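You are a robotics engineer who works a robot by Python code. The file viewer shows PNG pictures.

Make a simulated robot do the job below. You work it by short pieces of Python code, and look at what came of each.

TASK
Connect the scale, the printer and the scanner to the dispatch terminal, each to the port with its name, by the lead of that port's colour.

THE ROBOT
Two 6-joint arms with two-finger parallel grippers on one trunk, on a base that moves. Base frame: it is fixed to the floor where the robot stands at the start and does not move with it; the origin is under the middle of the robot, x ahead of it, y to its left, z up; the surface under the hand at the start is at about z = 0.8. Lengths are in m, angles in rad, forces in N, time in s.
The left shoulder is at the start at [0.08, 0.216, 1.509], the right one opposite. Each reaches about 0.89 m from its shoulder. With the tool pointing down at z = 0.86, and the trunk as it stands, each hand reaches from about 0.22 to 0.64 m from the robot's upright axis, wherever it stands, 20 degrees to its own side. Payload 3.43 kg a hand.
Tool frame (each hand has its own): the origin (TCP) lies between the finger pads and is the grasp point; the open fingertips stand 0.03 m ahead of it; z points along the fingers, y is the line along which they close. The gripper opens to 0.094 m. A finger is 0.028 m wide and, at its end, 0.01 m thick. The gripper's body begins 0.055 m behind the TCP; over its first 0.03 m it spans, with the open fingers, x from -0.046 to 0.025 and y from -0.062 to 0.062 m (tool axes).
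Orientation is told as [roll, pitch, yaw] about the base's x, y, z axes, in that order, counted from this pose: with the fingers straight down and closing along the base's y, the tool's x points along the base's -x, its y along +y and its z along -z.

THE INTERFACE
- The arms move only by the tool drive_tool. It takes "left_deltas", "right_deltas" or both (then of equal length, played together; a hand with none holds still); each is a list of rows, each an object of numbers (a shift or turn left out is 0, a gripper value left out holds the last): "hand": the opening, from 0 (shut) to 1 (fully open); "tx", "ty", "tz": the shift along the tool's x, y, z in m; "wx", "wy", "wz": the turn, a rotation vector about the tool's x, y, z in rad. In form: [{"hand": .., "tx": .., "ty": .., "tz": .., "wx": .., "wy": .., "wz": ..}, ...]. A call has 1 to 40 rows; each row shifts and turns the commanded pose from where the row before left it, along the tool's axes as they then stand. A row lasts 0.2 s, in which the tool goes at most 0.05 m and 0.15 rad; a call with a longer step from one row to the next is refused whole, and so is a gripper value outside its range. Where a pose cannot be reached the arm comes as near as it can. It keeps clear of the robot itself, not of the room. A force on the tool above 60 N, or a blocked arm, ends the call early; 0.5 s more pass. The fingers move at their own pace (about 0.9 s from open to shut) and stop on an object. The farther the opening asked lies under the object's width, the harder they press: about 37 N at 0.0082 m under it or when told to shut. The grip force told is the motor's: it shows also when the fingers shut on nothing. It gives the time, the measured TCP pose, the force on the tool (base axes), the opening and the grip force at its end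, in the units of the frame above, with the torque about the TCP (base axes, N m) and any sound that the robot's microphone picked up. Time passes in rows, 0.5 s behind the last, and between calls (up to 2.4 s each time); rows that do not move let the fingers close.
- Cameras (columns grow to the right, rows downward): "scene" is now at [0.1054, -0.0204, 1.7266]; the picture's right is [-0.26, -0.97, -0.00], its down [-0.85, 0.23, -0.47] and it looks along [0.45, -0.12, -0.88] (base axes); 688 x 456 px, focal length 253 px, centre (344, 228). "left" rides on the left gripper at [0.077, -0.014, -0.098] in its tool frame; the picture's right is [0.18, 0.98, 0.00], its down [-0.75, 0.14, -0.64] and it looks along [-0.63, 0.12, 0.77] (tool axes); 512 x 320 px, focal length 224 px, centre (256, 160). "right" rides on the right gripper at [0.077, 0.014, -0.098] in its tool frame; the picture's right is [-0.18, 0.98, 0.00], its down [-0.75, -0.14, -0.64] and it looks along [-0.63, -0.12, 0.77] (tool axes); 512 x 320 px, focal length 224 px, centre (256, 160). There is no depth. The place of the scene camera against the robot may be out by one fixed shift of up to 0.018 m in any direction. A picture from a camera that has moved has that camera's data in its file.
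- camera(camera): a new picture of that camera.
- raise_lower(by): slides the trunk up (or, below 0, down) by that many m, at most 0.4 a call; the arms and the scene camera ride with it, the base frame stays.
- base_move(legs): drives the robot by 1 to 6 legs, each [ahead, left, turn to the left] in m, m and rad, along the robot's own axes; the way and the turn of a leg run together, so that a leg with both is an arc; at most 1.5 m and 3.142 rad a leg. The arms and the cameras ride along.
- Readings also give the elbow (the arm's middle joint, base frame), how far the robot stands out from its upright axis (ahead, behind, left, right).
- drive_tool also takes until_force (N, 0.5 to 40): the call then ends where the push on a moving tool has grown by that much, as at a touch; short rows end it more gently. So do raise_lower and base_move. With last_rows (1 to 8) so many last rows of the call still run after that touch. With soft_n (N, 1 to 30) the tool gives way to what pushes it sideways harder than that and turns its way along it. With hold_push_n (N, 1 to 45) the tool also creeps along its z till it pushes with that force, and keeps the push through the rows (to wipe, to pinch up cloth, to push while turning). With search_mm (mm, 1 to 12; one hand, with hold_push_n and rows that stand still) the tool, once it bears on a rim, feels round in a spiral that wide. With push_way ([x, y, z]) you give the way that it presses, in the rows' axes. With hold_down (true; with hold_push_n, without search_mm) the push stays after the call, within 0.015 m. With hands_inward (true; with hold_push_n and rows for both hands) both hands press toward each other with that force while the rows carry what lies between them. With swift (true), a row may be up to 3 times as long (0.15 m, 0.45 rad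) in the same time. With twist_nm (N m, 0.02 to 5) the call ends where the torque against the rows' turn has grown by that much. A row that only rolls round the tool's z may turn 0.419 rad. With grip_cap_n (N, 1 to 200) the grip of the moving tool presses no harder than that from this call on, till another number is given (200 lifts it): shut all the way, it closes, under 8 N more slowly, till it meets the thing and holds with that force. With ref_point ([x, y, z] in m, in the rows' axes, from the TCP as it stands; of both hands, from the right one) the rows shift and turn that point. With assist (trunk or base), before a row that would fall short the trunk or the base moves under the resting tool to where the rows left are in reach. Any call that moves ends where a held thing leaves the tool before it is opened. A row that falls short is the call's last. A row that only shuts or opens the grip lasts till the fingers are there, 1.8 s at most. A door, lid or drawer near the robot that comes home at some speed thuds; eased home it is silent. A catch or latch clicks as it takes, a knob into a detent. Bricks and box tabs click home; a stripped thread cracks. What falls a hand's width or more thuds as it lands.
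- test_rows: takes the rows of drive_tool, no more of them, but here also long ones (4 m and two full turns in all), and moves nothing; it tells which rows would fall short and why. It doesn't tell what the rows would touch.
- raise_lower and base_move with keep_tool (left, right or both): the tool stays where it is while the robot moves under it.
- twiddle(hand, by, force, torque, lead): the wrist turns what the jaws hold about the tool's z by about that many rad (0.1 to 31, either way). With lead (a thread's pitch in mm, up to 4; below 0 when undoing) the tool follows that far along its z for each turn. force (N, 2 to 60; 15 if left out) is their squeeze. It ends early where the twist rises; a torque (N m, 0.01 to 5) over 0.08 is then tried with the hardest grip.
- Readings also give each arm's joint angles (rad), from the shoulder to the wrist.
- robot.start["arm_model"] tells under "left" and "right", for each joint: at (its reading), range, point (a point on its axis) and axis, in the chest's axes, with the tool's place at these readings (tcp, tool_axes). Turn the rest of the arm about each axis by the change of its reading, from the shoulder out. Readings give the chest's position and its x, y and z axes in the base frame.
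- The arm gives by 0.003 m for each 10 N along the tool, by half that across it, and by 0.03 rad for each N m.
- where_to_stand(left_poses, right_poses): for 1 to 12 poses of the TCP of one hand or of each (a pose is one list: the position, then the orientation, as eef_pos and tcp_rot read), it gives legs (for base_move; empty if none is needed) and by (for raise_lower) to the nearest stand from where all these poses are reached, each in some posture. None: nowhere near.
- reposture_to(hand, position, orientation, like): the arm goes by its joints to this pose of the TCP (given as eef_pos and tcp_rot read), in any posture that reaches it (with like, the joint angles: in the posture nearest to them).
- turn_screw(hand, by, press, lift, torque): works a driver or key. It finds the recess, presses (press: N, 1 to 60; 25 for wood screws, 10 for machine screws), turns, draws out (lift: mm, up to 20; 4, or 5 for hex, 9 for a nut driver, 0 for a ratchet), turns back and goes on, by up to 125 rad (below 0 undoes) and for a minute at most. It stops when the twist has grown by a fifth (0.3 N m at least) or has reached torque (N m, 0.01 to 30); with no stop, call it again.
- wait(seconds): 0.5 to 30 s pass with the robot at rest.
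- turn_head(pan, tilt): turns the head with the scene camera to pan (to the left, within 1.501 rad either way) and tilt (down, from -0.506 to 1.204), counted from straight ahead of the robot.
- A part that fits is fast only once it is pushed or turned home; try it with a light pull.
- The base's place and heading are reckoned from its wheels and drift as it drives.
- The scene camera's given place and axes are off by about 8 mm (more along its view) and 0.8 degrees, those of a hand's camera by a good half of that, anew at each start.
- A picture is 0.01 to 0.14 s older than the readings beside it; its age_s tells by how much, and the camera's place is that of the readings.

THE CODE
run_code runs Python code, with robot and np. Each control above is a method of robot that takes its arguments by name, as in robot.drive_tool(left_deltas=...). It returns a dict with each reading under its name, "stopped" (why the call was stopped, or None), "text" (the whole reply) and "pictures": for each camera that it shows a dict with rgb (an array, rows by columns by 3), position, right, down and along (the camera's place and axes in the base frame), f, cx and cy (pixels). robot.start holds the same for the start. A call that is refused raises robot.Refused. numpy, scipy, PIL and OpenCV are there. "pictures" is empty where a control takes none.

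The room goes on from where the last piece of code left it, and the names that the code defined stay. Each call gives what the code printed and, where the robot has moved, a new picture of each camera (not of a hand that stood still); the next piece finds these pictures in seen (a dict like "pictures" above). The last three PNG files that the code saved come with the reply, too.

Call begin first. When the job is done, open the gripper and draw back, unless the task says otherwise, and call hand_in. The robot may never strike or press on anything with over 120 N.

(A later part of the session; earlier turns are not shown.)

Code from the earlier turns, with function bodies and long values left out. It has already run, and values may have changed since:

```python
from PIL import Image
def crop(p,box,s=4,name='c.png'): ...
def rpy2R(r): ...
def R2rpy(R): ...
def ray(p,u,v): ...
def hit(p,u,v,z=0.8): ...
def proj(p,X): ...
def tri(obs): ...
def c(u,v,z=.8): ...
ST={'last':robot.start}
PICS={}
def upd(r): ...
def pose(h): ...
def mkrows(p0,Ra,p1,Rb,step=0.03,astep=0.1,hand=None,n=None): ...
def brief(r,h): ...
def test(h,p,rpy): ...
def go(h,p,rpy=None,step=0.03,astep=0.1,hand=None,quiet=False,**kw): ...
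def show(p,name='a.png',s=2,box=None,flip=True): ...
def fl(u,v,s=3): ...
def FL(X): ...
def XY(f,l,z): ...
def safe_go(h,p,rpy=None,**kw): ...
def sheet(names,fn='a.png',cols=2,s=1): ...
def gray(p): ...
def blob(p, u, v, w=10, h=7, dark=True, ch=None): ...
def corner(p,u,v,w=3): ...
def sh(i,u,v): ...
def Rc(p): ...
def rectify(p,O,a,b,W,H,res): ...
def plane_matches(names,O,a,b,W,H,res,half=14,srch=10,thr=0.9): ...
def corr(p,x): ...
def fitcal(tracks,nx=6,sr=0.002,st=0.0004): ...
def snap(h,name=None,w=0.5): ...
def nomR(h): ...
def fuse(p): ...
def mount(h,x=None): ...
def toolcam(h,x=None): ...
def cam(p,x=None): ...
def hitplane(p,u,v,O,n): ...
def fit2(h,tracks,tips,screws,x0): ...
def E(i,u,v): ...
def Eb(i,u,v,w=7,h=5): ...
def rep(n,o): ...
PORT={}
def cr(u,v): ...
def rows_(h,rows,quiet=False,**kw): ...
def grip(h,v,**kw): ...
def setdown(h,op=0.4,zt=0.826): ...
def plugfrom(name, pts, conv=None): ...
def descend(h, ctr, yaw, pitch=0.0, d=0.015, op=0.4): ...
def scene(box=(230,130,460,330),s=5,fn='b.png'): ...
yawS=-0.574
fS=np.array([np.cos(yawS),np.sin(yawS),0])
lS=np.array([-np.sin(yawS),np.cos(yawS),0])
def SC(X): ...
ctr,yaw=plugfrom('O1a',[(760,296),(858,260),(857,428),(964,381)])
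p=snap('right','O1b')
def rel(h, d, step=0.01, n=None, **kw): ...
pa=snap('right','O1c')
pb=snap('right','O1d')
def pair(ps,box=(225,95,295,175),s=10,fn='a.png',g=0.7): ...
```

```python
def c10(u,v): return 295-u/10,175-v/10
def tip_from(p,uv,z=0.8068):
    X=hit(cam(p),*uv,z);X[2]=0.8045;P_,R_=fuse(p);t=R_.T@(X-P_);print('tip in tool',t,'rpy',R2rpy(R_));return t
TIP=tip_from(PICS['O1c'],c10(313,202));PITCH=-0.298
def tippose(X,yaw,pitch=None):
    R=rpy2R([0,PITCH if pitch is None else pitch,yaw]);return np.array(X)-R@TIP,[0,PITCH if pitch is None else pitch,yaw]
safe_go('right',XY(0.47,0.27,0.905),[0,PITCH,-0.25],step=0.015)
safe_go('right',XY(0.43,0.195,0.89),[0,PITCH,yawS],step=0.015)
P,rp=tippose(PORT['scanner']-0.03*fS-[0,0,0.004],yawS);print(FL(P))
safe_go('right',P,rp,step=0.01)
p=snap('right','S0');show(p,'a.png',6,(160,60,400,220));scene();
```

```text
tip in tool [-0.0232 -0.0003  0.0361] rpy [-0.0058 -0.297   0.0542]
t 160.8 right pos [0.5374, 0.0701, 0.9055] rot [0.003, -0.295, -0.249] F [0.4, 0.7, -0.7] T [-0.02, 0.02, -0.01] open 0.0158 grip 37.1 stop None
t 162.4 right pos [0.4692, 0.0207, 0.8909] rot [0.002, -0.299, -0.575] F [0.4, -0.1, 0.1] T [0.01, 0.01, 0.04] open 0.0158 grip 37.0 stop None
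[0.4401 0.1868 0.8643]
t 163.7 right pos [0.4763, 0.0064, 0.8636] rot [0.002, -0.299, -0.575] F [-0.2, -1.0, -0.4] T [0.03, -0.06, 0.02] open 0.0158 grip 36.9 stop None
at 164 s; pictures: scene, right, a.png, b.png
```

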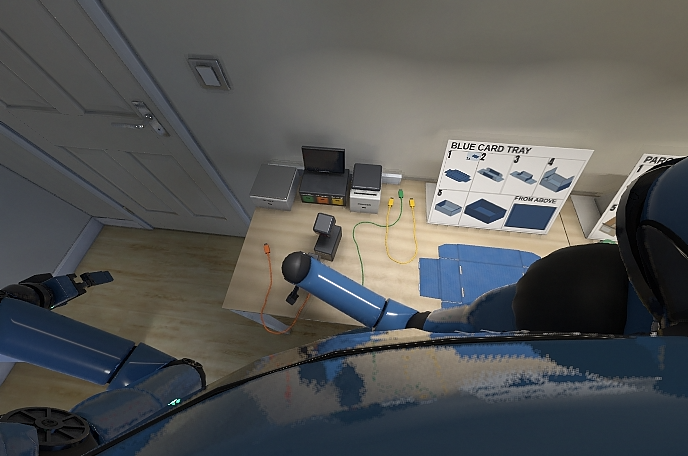

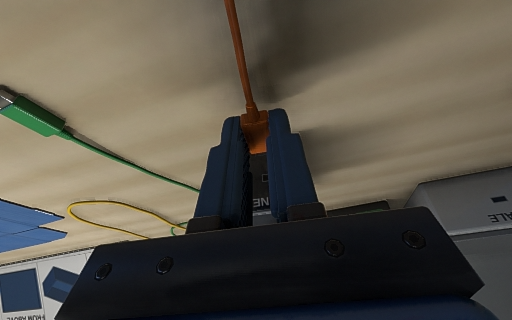

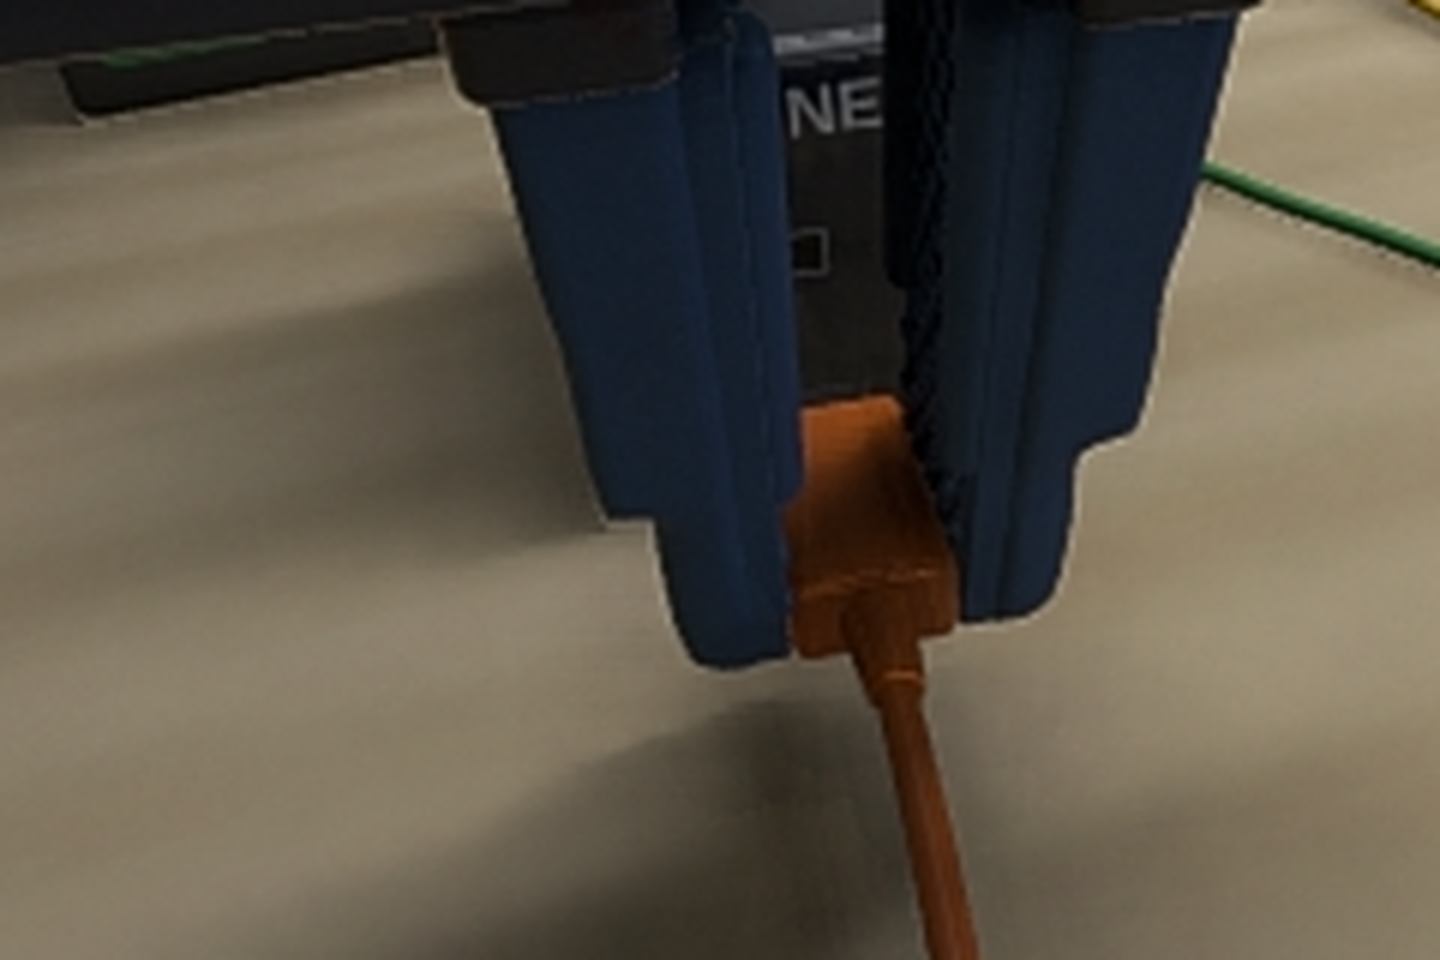

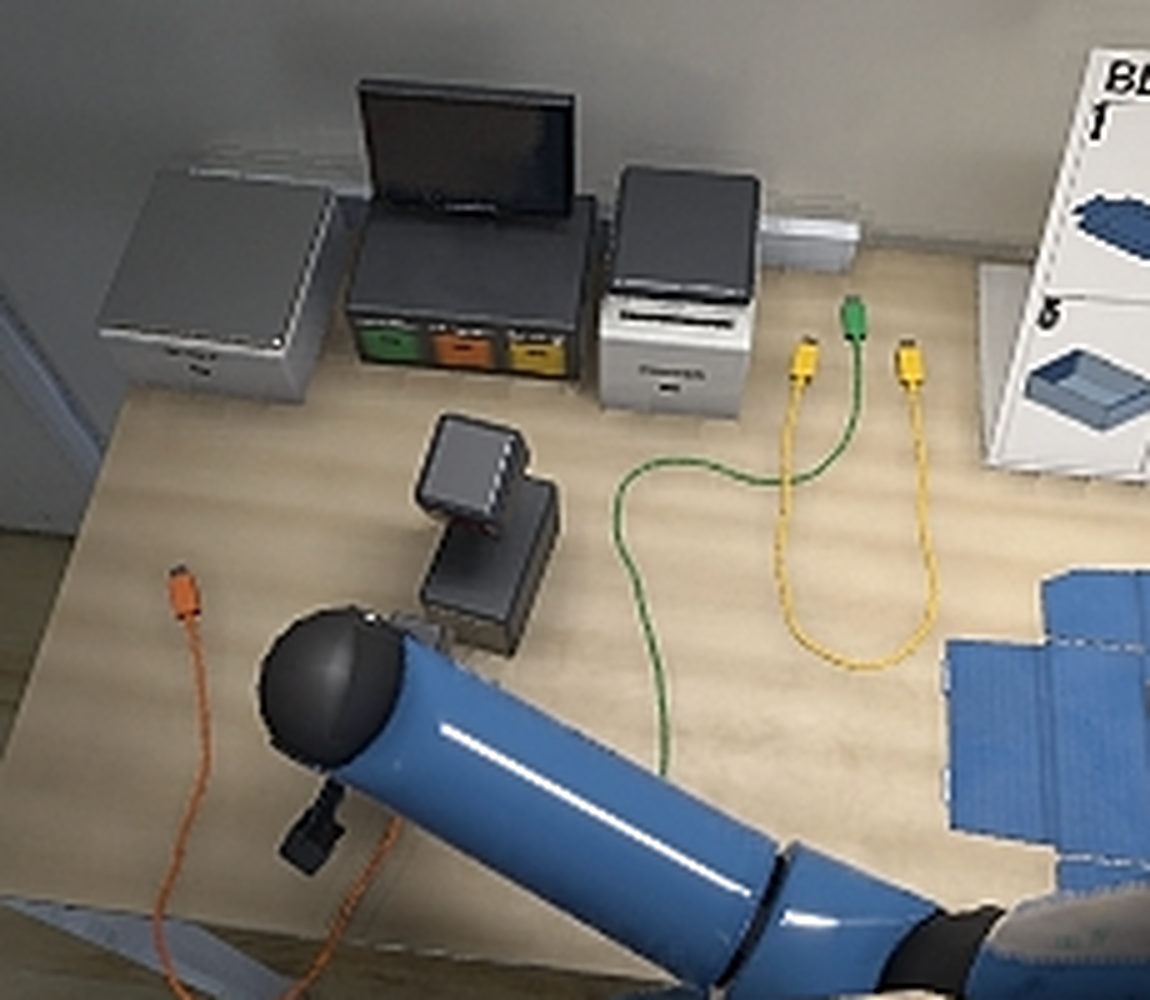

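```python
stalk=PORT['scanner']+0.067*fS-0.001*lS;stalk[2]=0.897
rpL=[0,-1.2,yawS-np.pi/2];RL=rpy2R(rpL)
TL=stalk-RL[:,2]*0.018;print(TL,FL(TL))
r=safe_go('left',[0.66,0.28,0.99],[0,-0.9,-1.2],hand=0.6)
if r: 
    r=safe_go('left',TL-RL[:,2]*0.07,rpL,step=0.02,astep=0.08)
print(ST['last']['left_joint angles'],ST['last']['left_elbow'])
p=snap('left','LS0');show(p,'a.png',3);scene();
```

```text
[ 0.5955 -0.0496  0.9035] [0.5705 0.1776 0.9035]
t 167.9 left pos [0.6605, 0.2812, 0.9883] rot [-0.005, -0.902, -1.196] F [-0.7, -0.4, 0.5] T [-0.02, -0.02, -0.03] open 0.056 grip 0.2 stop None
NOT MOVED left hand would fall short: row 9 (row 9: the arm is stretched; short by 0.02 m and 0.07 rad; the last pose is in reach with the trunk moved by -0.05 m; with assist the robot looks for a place from which the rows are in reach)
[0.475, 0.339, 0.0, 1.415, 0.92, -1.765, -1.485] [0.3175, 0.2864, 1.0964]
at 168 s; pictures: scene, left, a.png, b.png
```

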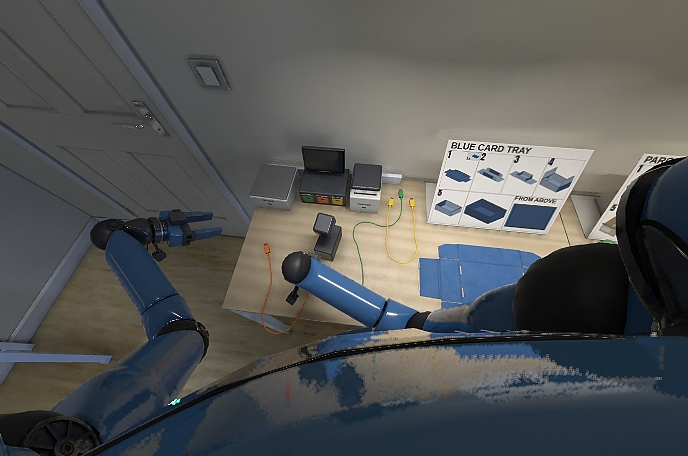

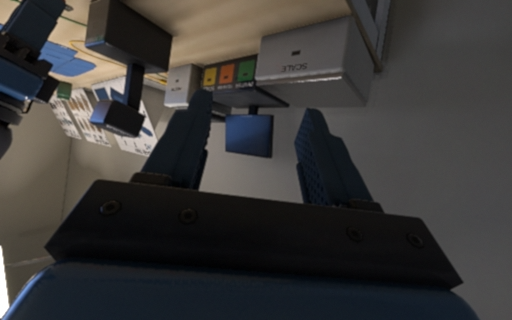

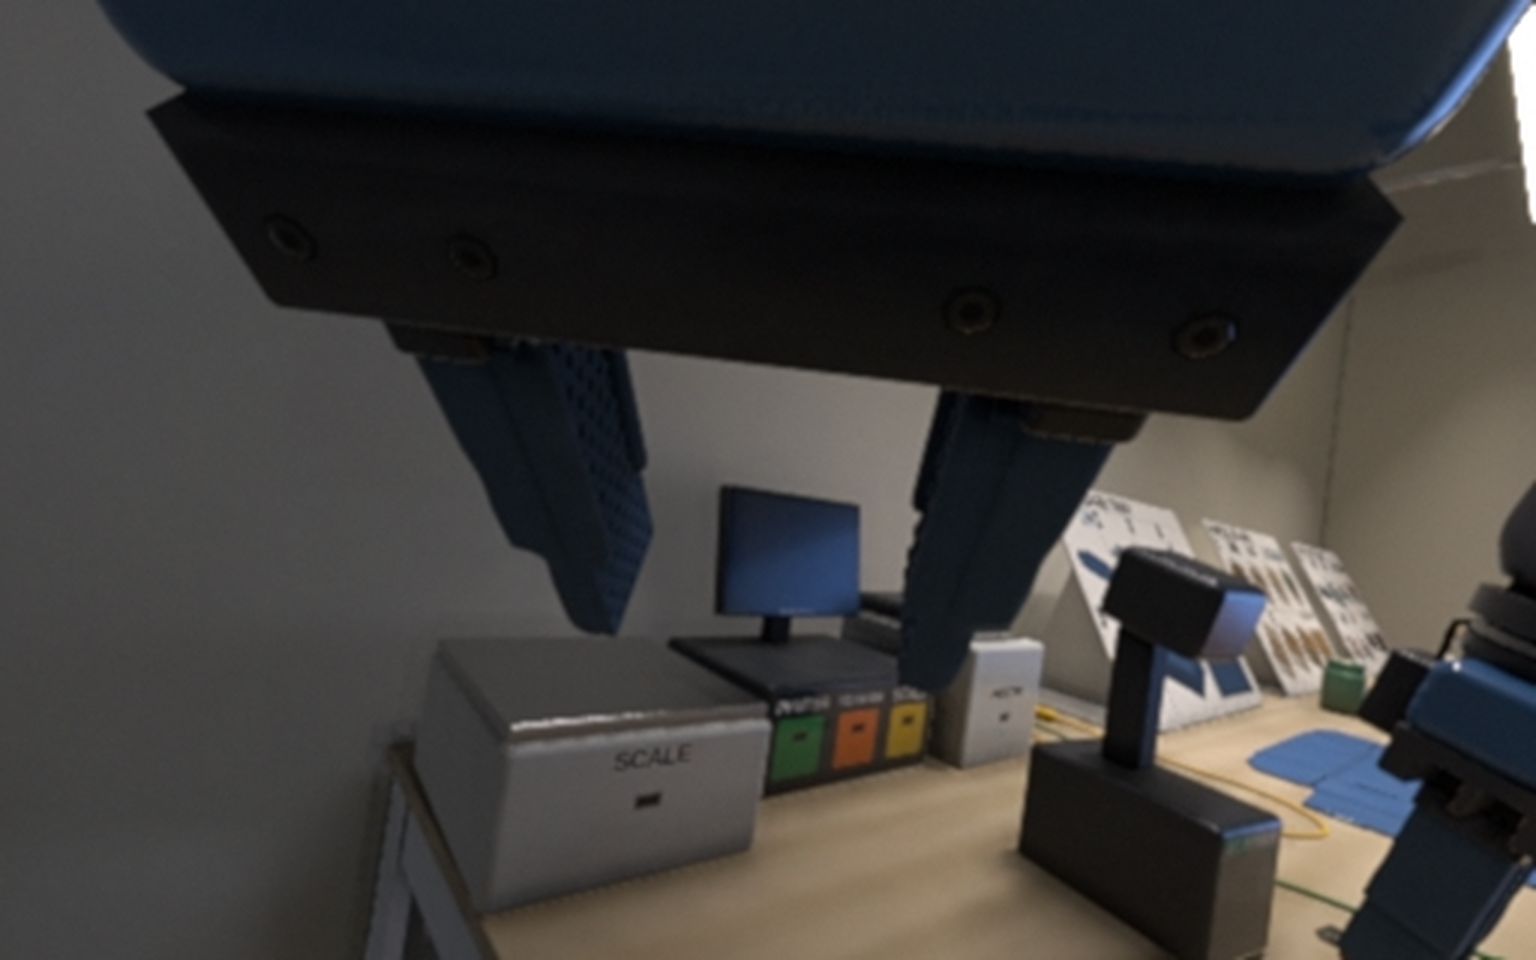

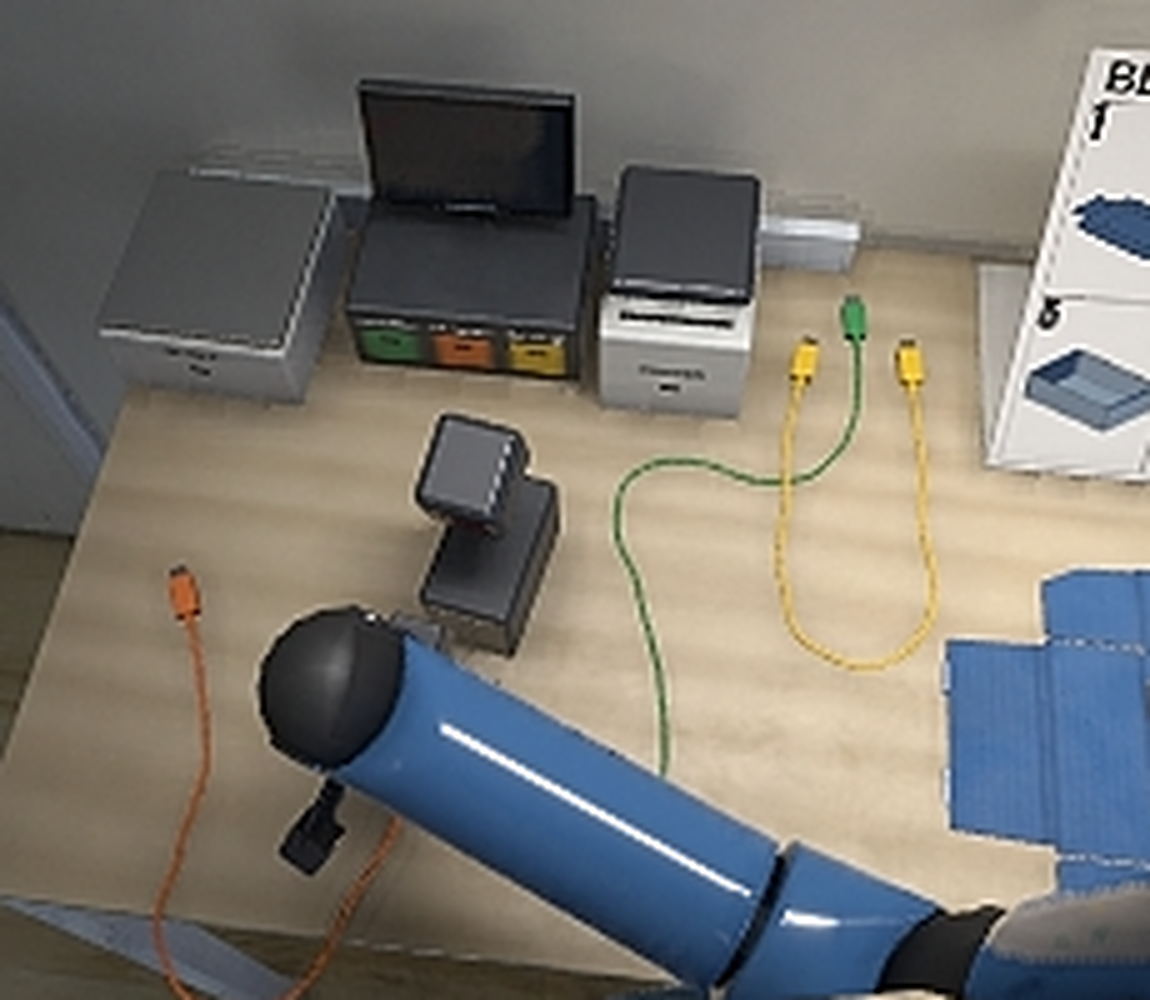

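```python
print(ST['last']['right_joint angles'])
r=upd(robot.raise_lower(by=-0.06,keep_tool='both'));brief(r,'right');print(r['right_joint angles'],r['right_elbow'],r['chest position'])
r=safe_go('left',TL-RL[:,2]*0.07,rpL,step=0.02,astep=0.08)
print(ST['last']['left_joint angles'],ST['last']['left_elbow'])
p=snap('left','LS0');show(p,'a.png',3);scene();
```

```text
[-0.803, -0.002, 0.0, 1.684, -0.293, -1.62, 1.351]
t 169.9 right pos [0.4769, 0.0067, 0.8651] rot [0.002, -0.299, -0.575] F [0.4, -0.1, 0.1] T [0.0, -0.01, 0.06] open 0.0158 grip 37.0 stop None
[-0.803, 0.012, 0.0, 1.854, -0.3, -1.794, 1.297] [0.2038, -0.1868, 1.0044] [0.0982, -0.0003, 1.366]
t 173.4 left pos [0.6321, 0.0068, 0.9284] rot [0.005, -1.201, -2.147] F [-0.2, 0.4, 0.9] T [-0.02, -0.03, 0.0] open 0.056 grip 0.0 stop None
[-0.082, 0.672, 0.0, 0.691, 1.077, -1.929, -1.965] [0.4348, 0.1933, 1.1058]
at 174 s; pictures: scene, left, a.png, b.png
```

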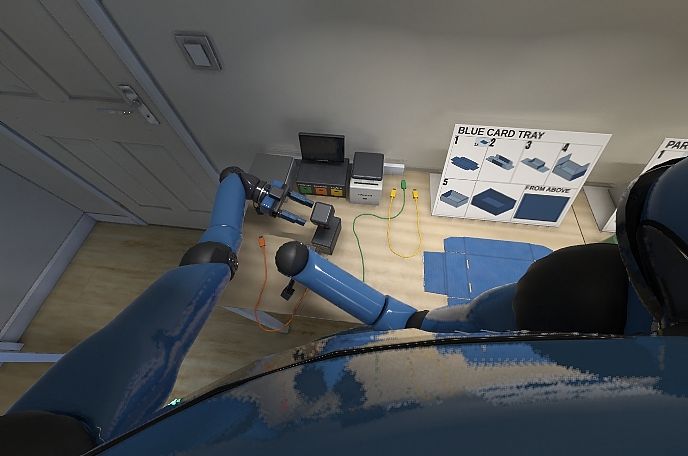

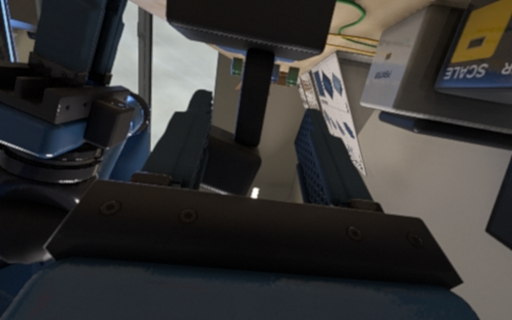

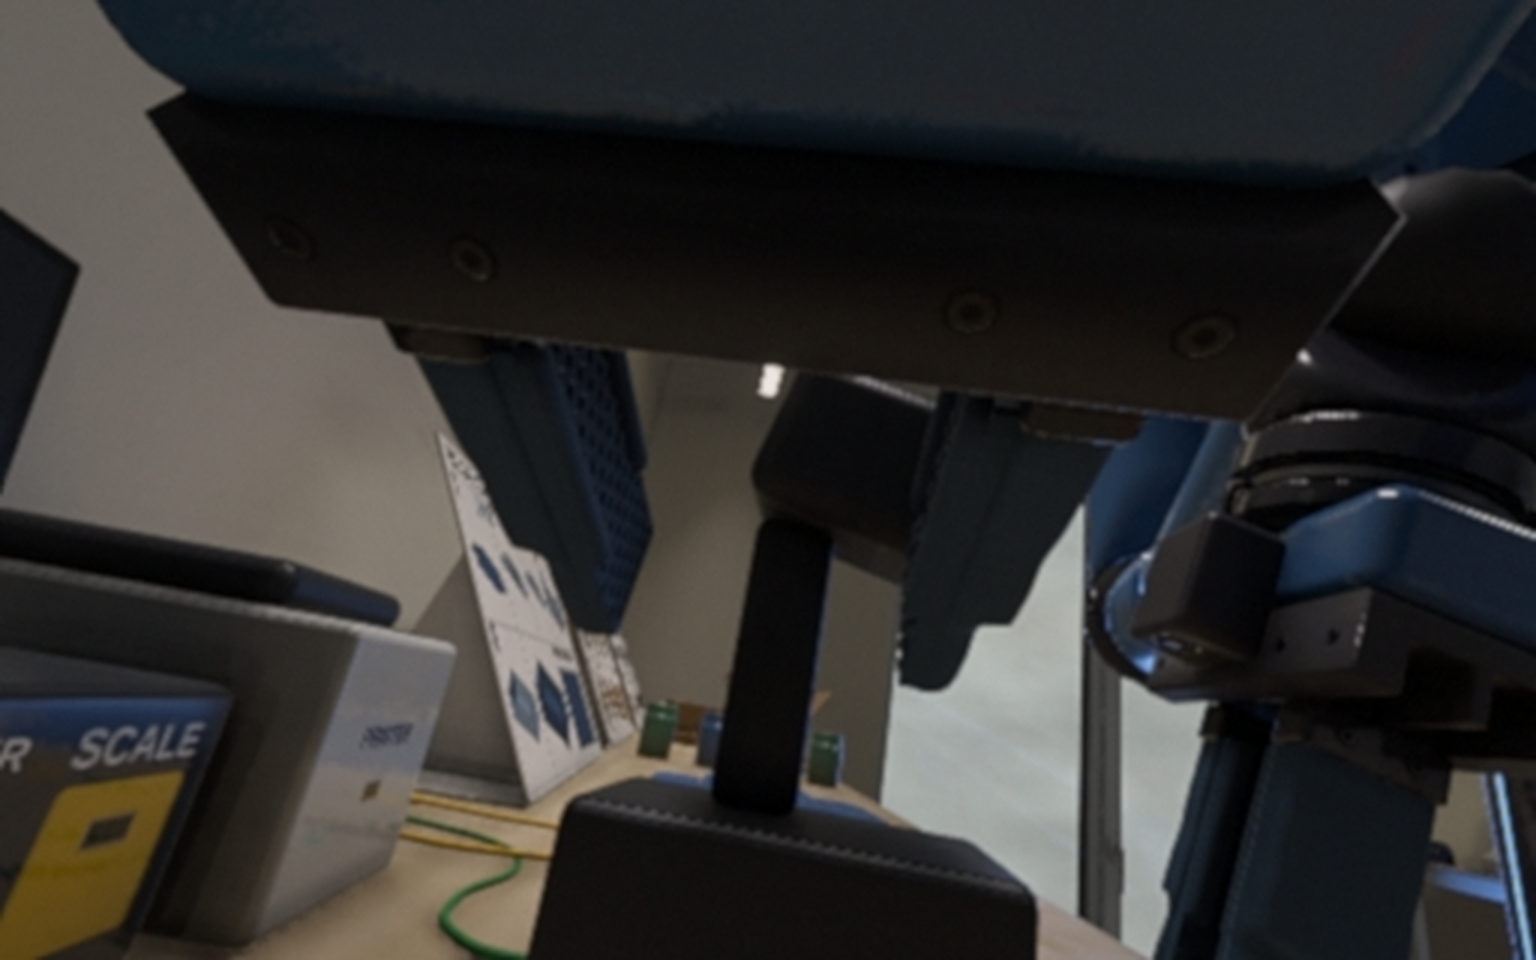

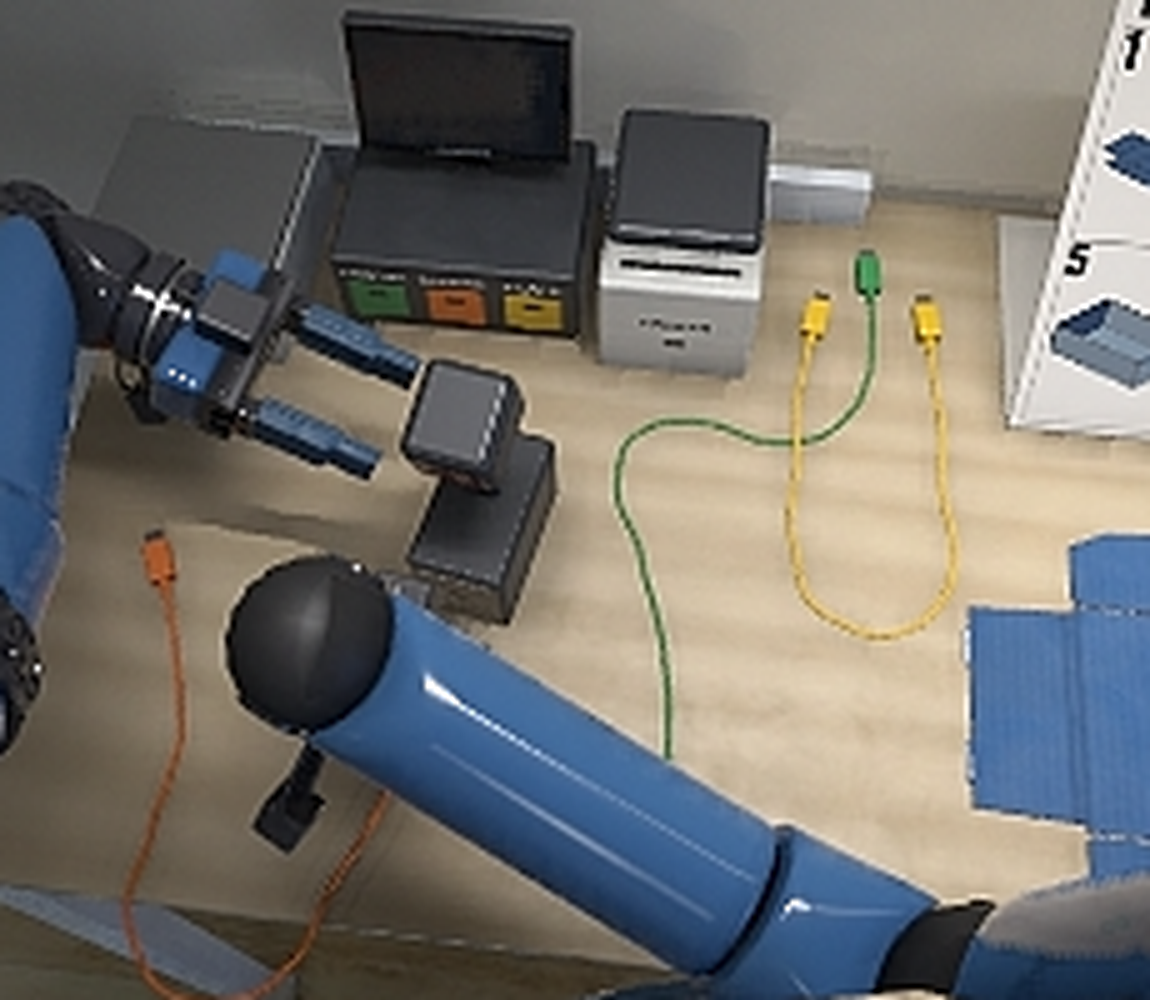

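```python
r=safe_go('left',TL,rpL,step=0.005,until_force=3)
print(ST['last']['left_joint angles'])
p=snap('left','LS1');show(p,'a.png',3);scene();
```

```text
t 177.3 left pos [0.5944, -0.0544, 0.9044] rot [0.004, -1.2, -2.146] F [-0.3, 0.1, -0.4] T [0.04, 0.02, 0.02] open 0.056 grip 0.1 stop None
[-0.201, 0.567, 0.0, 0.799, 1.119, -1.827, -1.906]
at 178 s; pictures: scene, left, a.png, b.png
```

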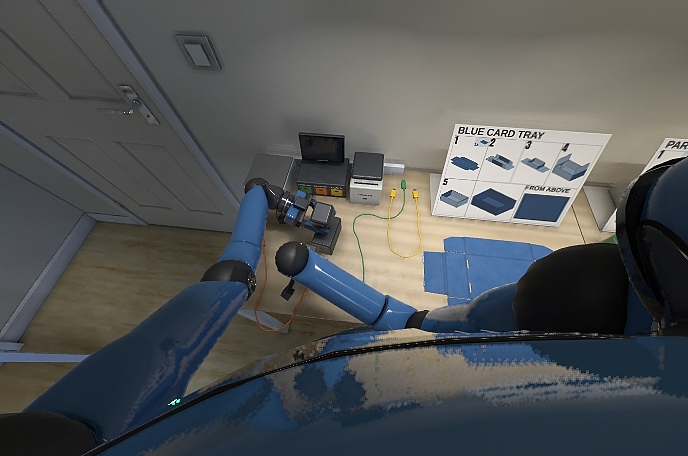

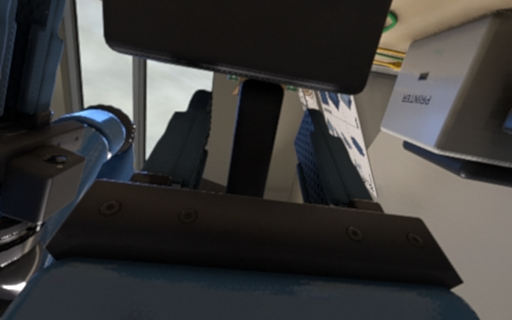

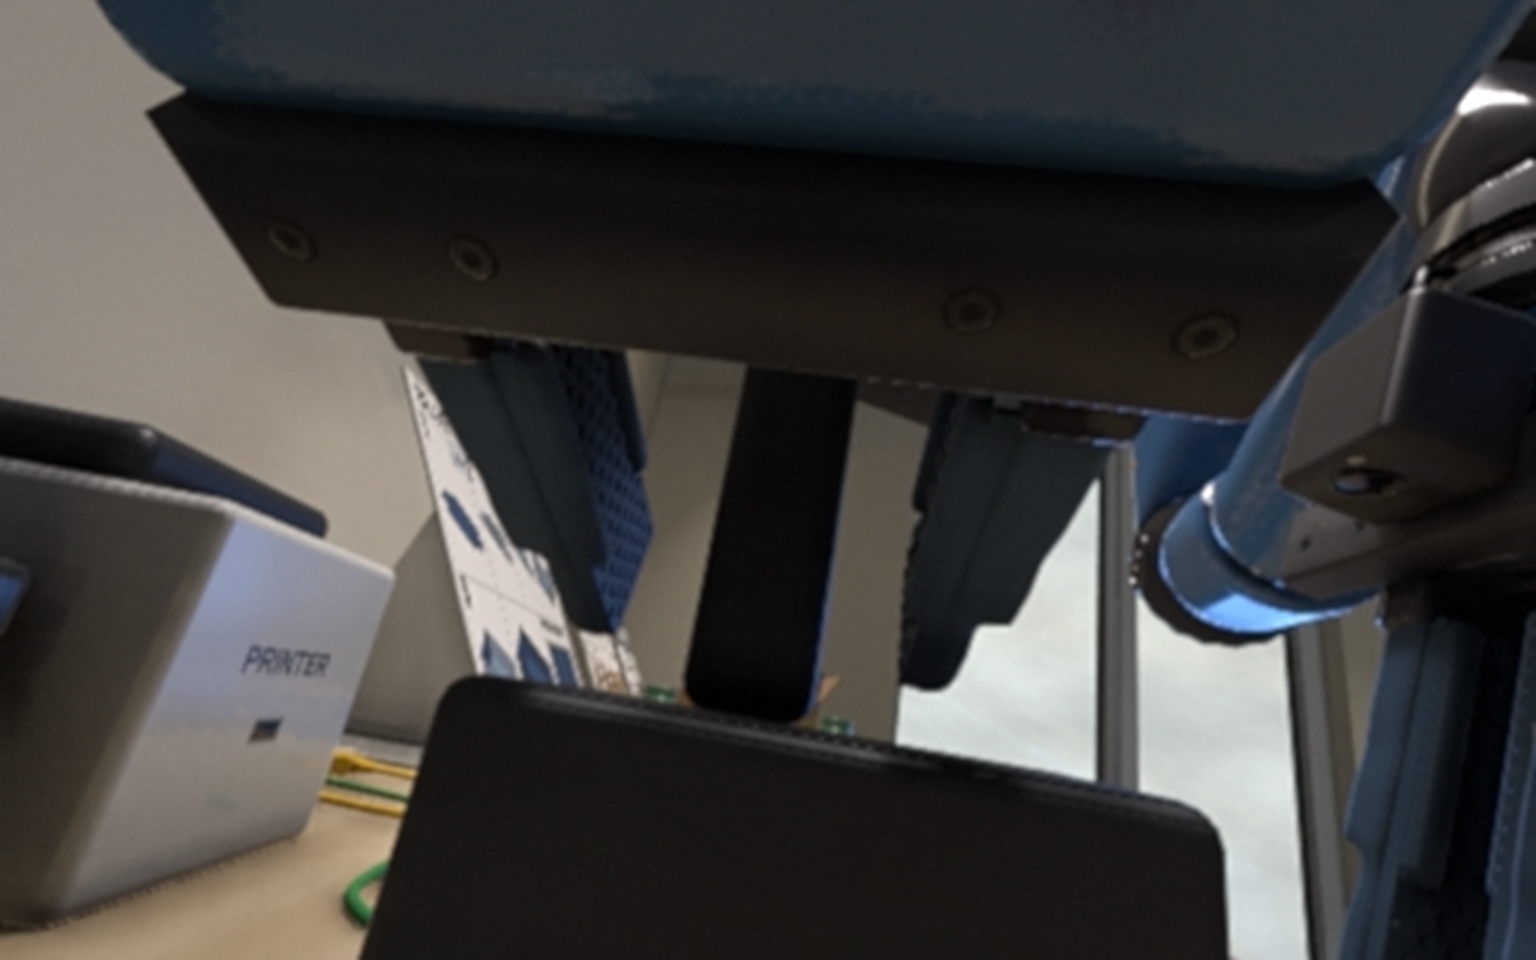

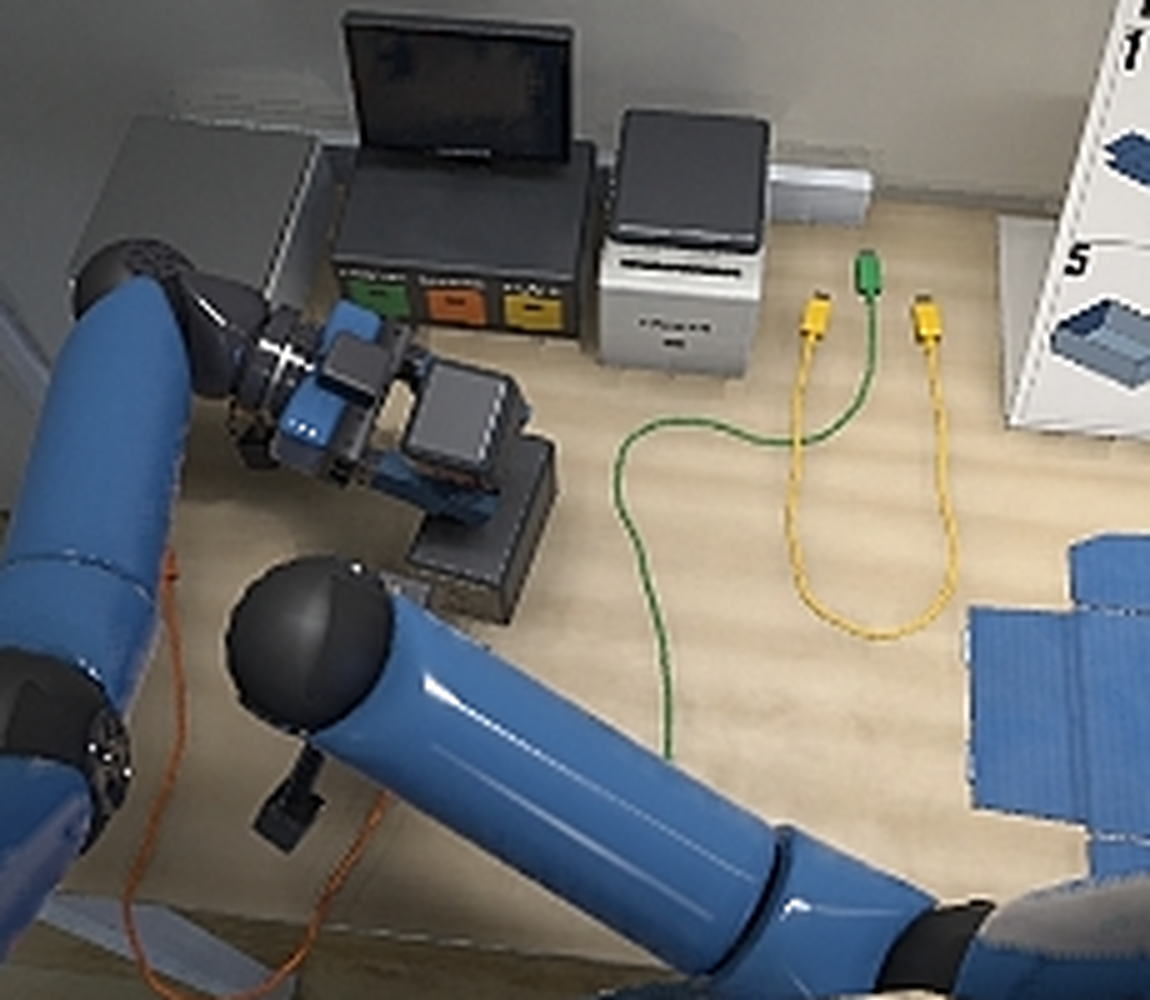

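```python
grip('left',0.0,grip_cap_n=7)
grip('left',0.0,grip_cap_n=35)
p=snap('right','S1');print(ST['last']['left_mean force'],ST['last']['right_mean force'])
pair([PICS['S0'],p],box=(240,140,290,215),s=12,g=0.5)
print('pred right end of port',proj(cam(p),PORT['scanner']-0.0065*lS))
```

```text
t 181.2 left pos [0.5928, -0.052, 0.9045] rot [-0.004, -1.194, -2.138] F [-1.7, 0.7, -0.7] T [-0.02, -0.04, 0.04] open 0.0284 grip 8.6 stop None
t 181.9 left pos [0.5928, -0.052, 0.9045] rot [-0.004, -1.195, -2.14] F [-3.4, 1.9, 0.7] T [0.03, 0.0, 0.04] open 0.0283 grip 36.0 stop None
[-3.36, 1.41, 0.06] [0.04, -0.27, -0.02]
pred right end of port [263.9755 178.5532]
at 182 s; pictures: scene, left, a.png
```

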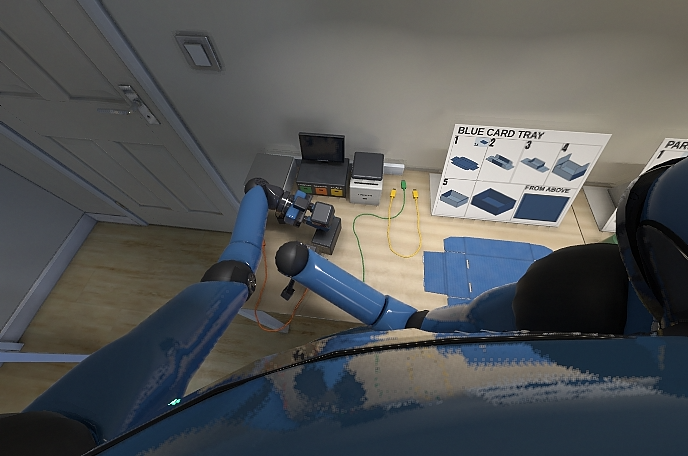

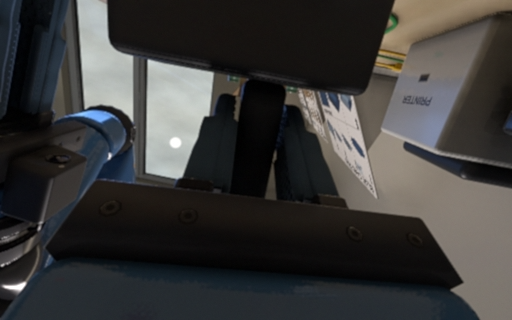

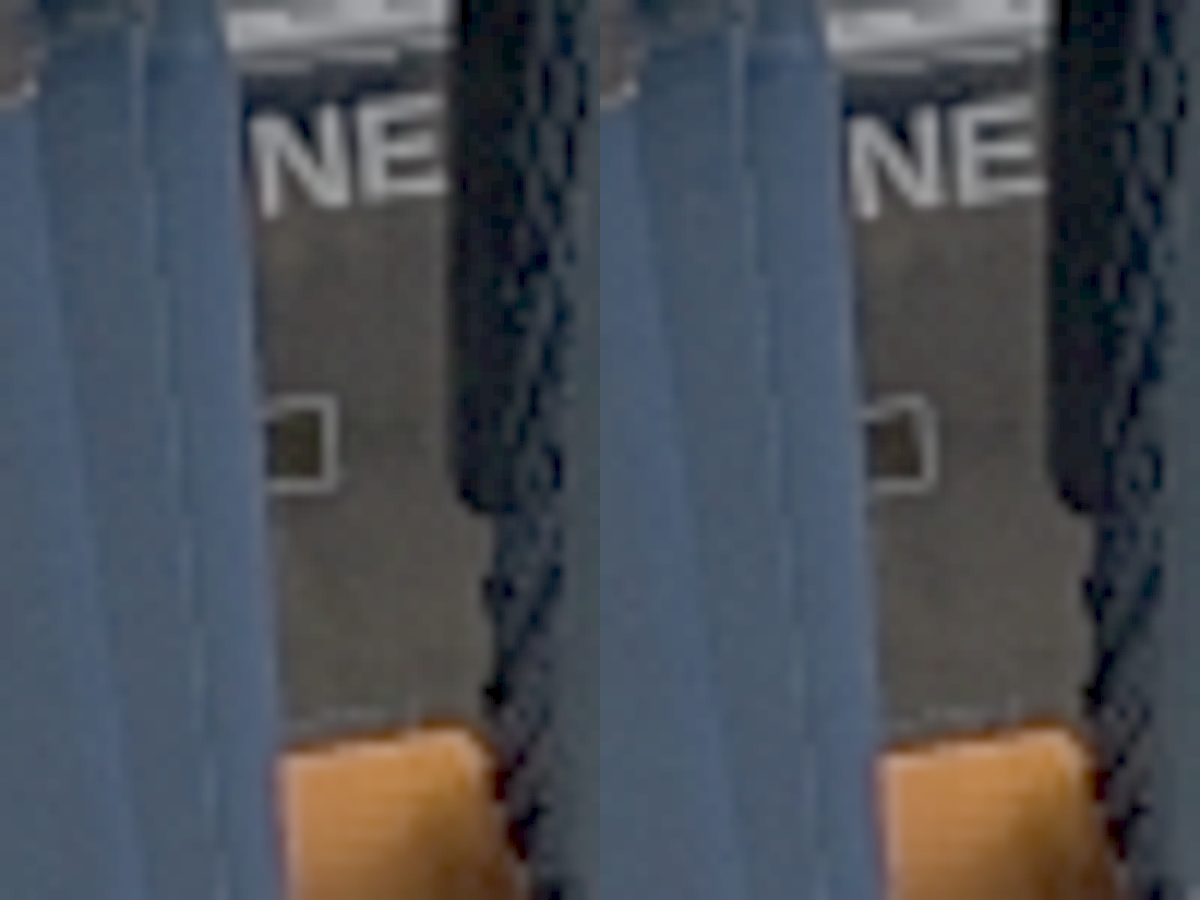

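```python
def tipnow(p=None):
    P_,R_=fuse(p) if p else pose('right');return P_+R_@TIP
print(SC(tipnow(PICS['S1'])))
rel('right',fS*0.02,step=0.005,until_force=3)
r=rel('right',fS*0.016,step=0.001,until_force=2)
p=snap('right','S2');print(SC(tipnow(p)),ST['last']['left_mean force'],ST['last']['right_mean force'])
pair([PICS['O1d'],p],box=(245,140,280,180),s=20,g=0.5)
```

```text
[-0.0311 -0.0017  0.836 ]
t 183.6 right pos [0.4924, -0.004, 0.8641] rot [0.002, -0.299, -0.575] F [0.6, 0.0, 0.6] T [-0.01, 0.0, 0.0] open 0.0158 grip 37.1 stop None
t 186.4 right pos [0.5016, -0.0103, 0.8625] rot [0.002, -0.299, -0.575] F [0.0, 0.8, 0.3] T [0.0, 0.02, 0.0] open 0.0158 grip 37.0 stop stopped in row 11 (right hand): the force on the tool changed by as much as was asked; the commanded pose now lies on the row's line, as far along as the tool got
[-0.0014 -0.0019  0.8347] [-1.12, 0.38, 0.77] [-0.82, 0.36, -0.24]
at 187 s; pictures: scene, right, a.png
```

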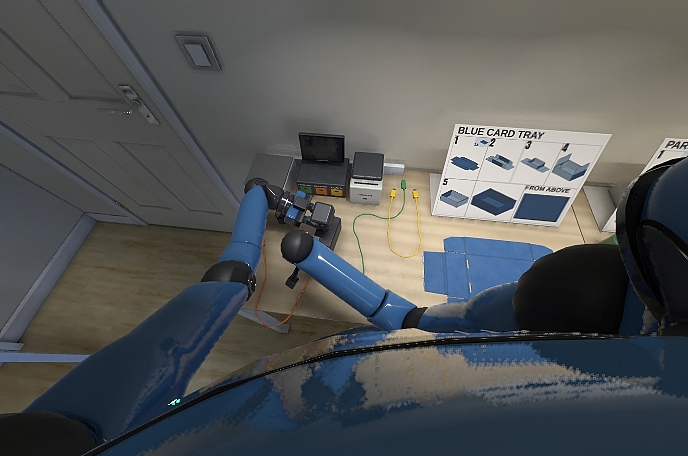

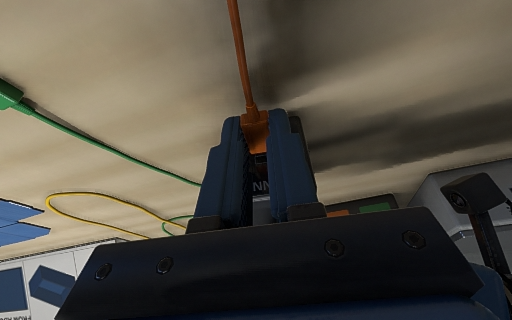

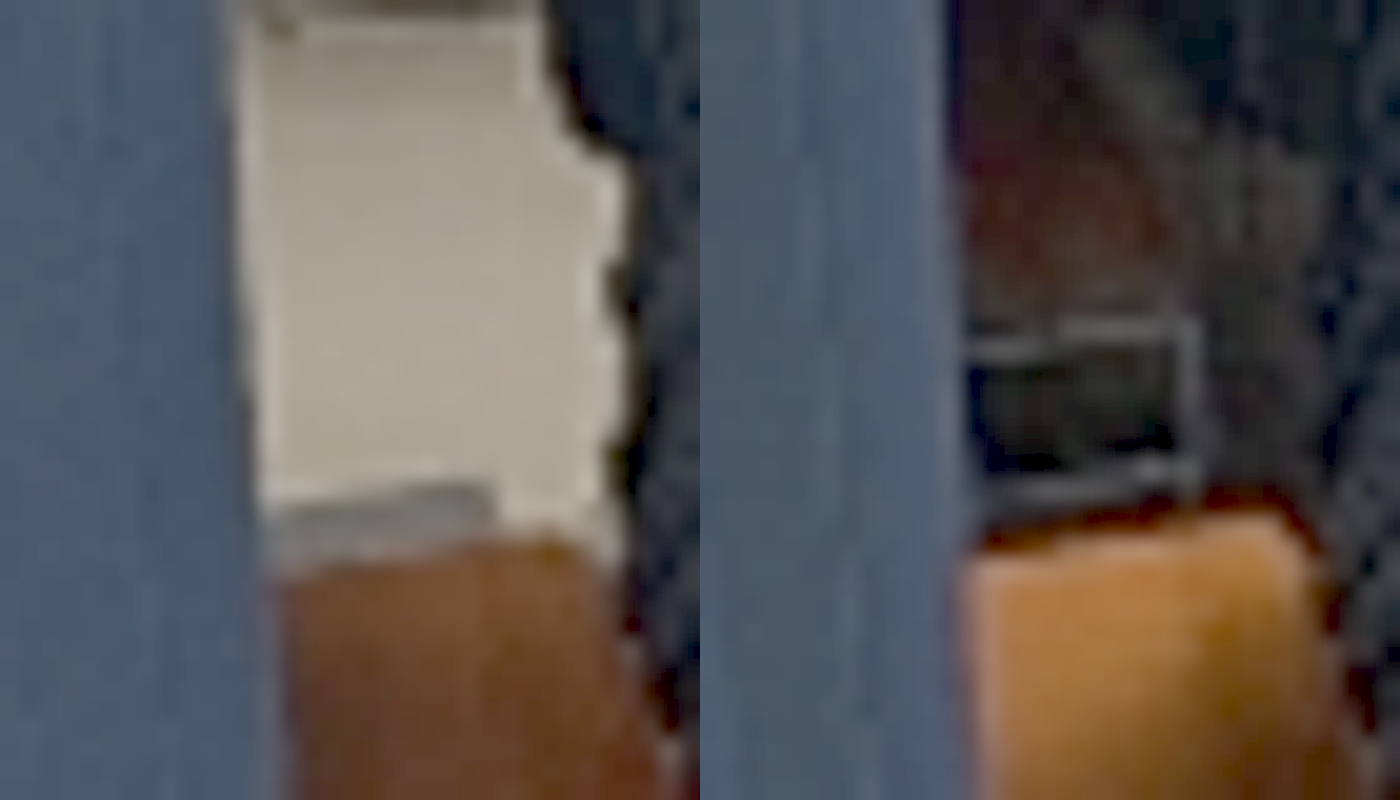

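```python
def seq(h,ds,**kw):
    P_,R_=pose(h);rows=[]
    for d in ds:
        t=R_.T@np.array(d,float);rows.append(dict(tx=float(t[0]),ty=float(t[1]),tz=float(t[2])))
    return rows_(h,rows,**kw)
UP=np.array([0,0,1.])
seq('right',[-0.0015*fS,0.0028*UP+0.0006*lS,0.0028*UP+0.0006*lS])
p=snap('right','S3');print(SC(tipnow(p)))
r=rel('right',fS*0.008,step=0.0008,until_force=3)
p=snap('right','S4');print(SC(tipnow(p)),ST['last']['left_mean force'],ST['last']['right_mean force'])
pair([PICS['S3'],p],box=(245,140,280,180),s=20,g=0.5)
```

```text
t 187.8 right pos [0.5019, -0.0081, 0.8689] rot [0.004, -0.299, -0.575] F [0.2, -0.2, 0.3] T [-0.01, -0.01, -0.01] open 0.0158 grip 37.0 stop None
[-0.0015 -0.0008  0.8411]
t 189.8 right pos [0.504, -0.0092, 0.8678] rot [0.002, -0.293, -0.576] F [0.2, -0.7, -6.1] T [0.11, 0.16, -0.04] open 0.0158 grip 37.0 stop stopped in row 5 (right hand): the force on the tool changed by as much as was asked; the commanded pose now lies on the row's line, as far along as the tool got
[ 0.0006 -0.0003  0.8395] [-1.58, 0.13, 2.06] [0.05, -0.49, -6.2]
at 190 s; pictures: scene, right, a.png
```

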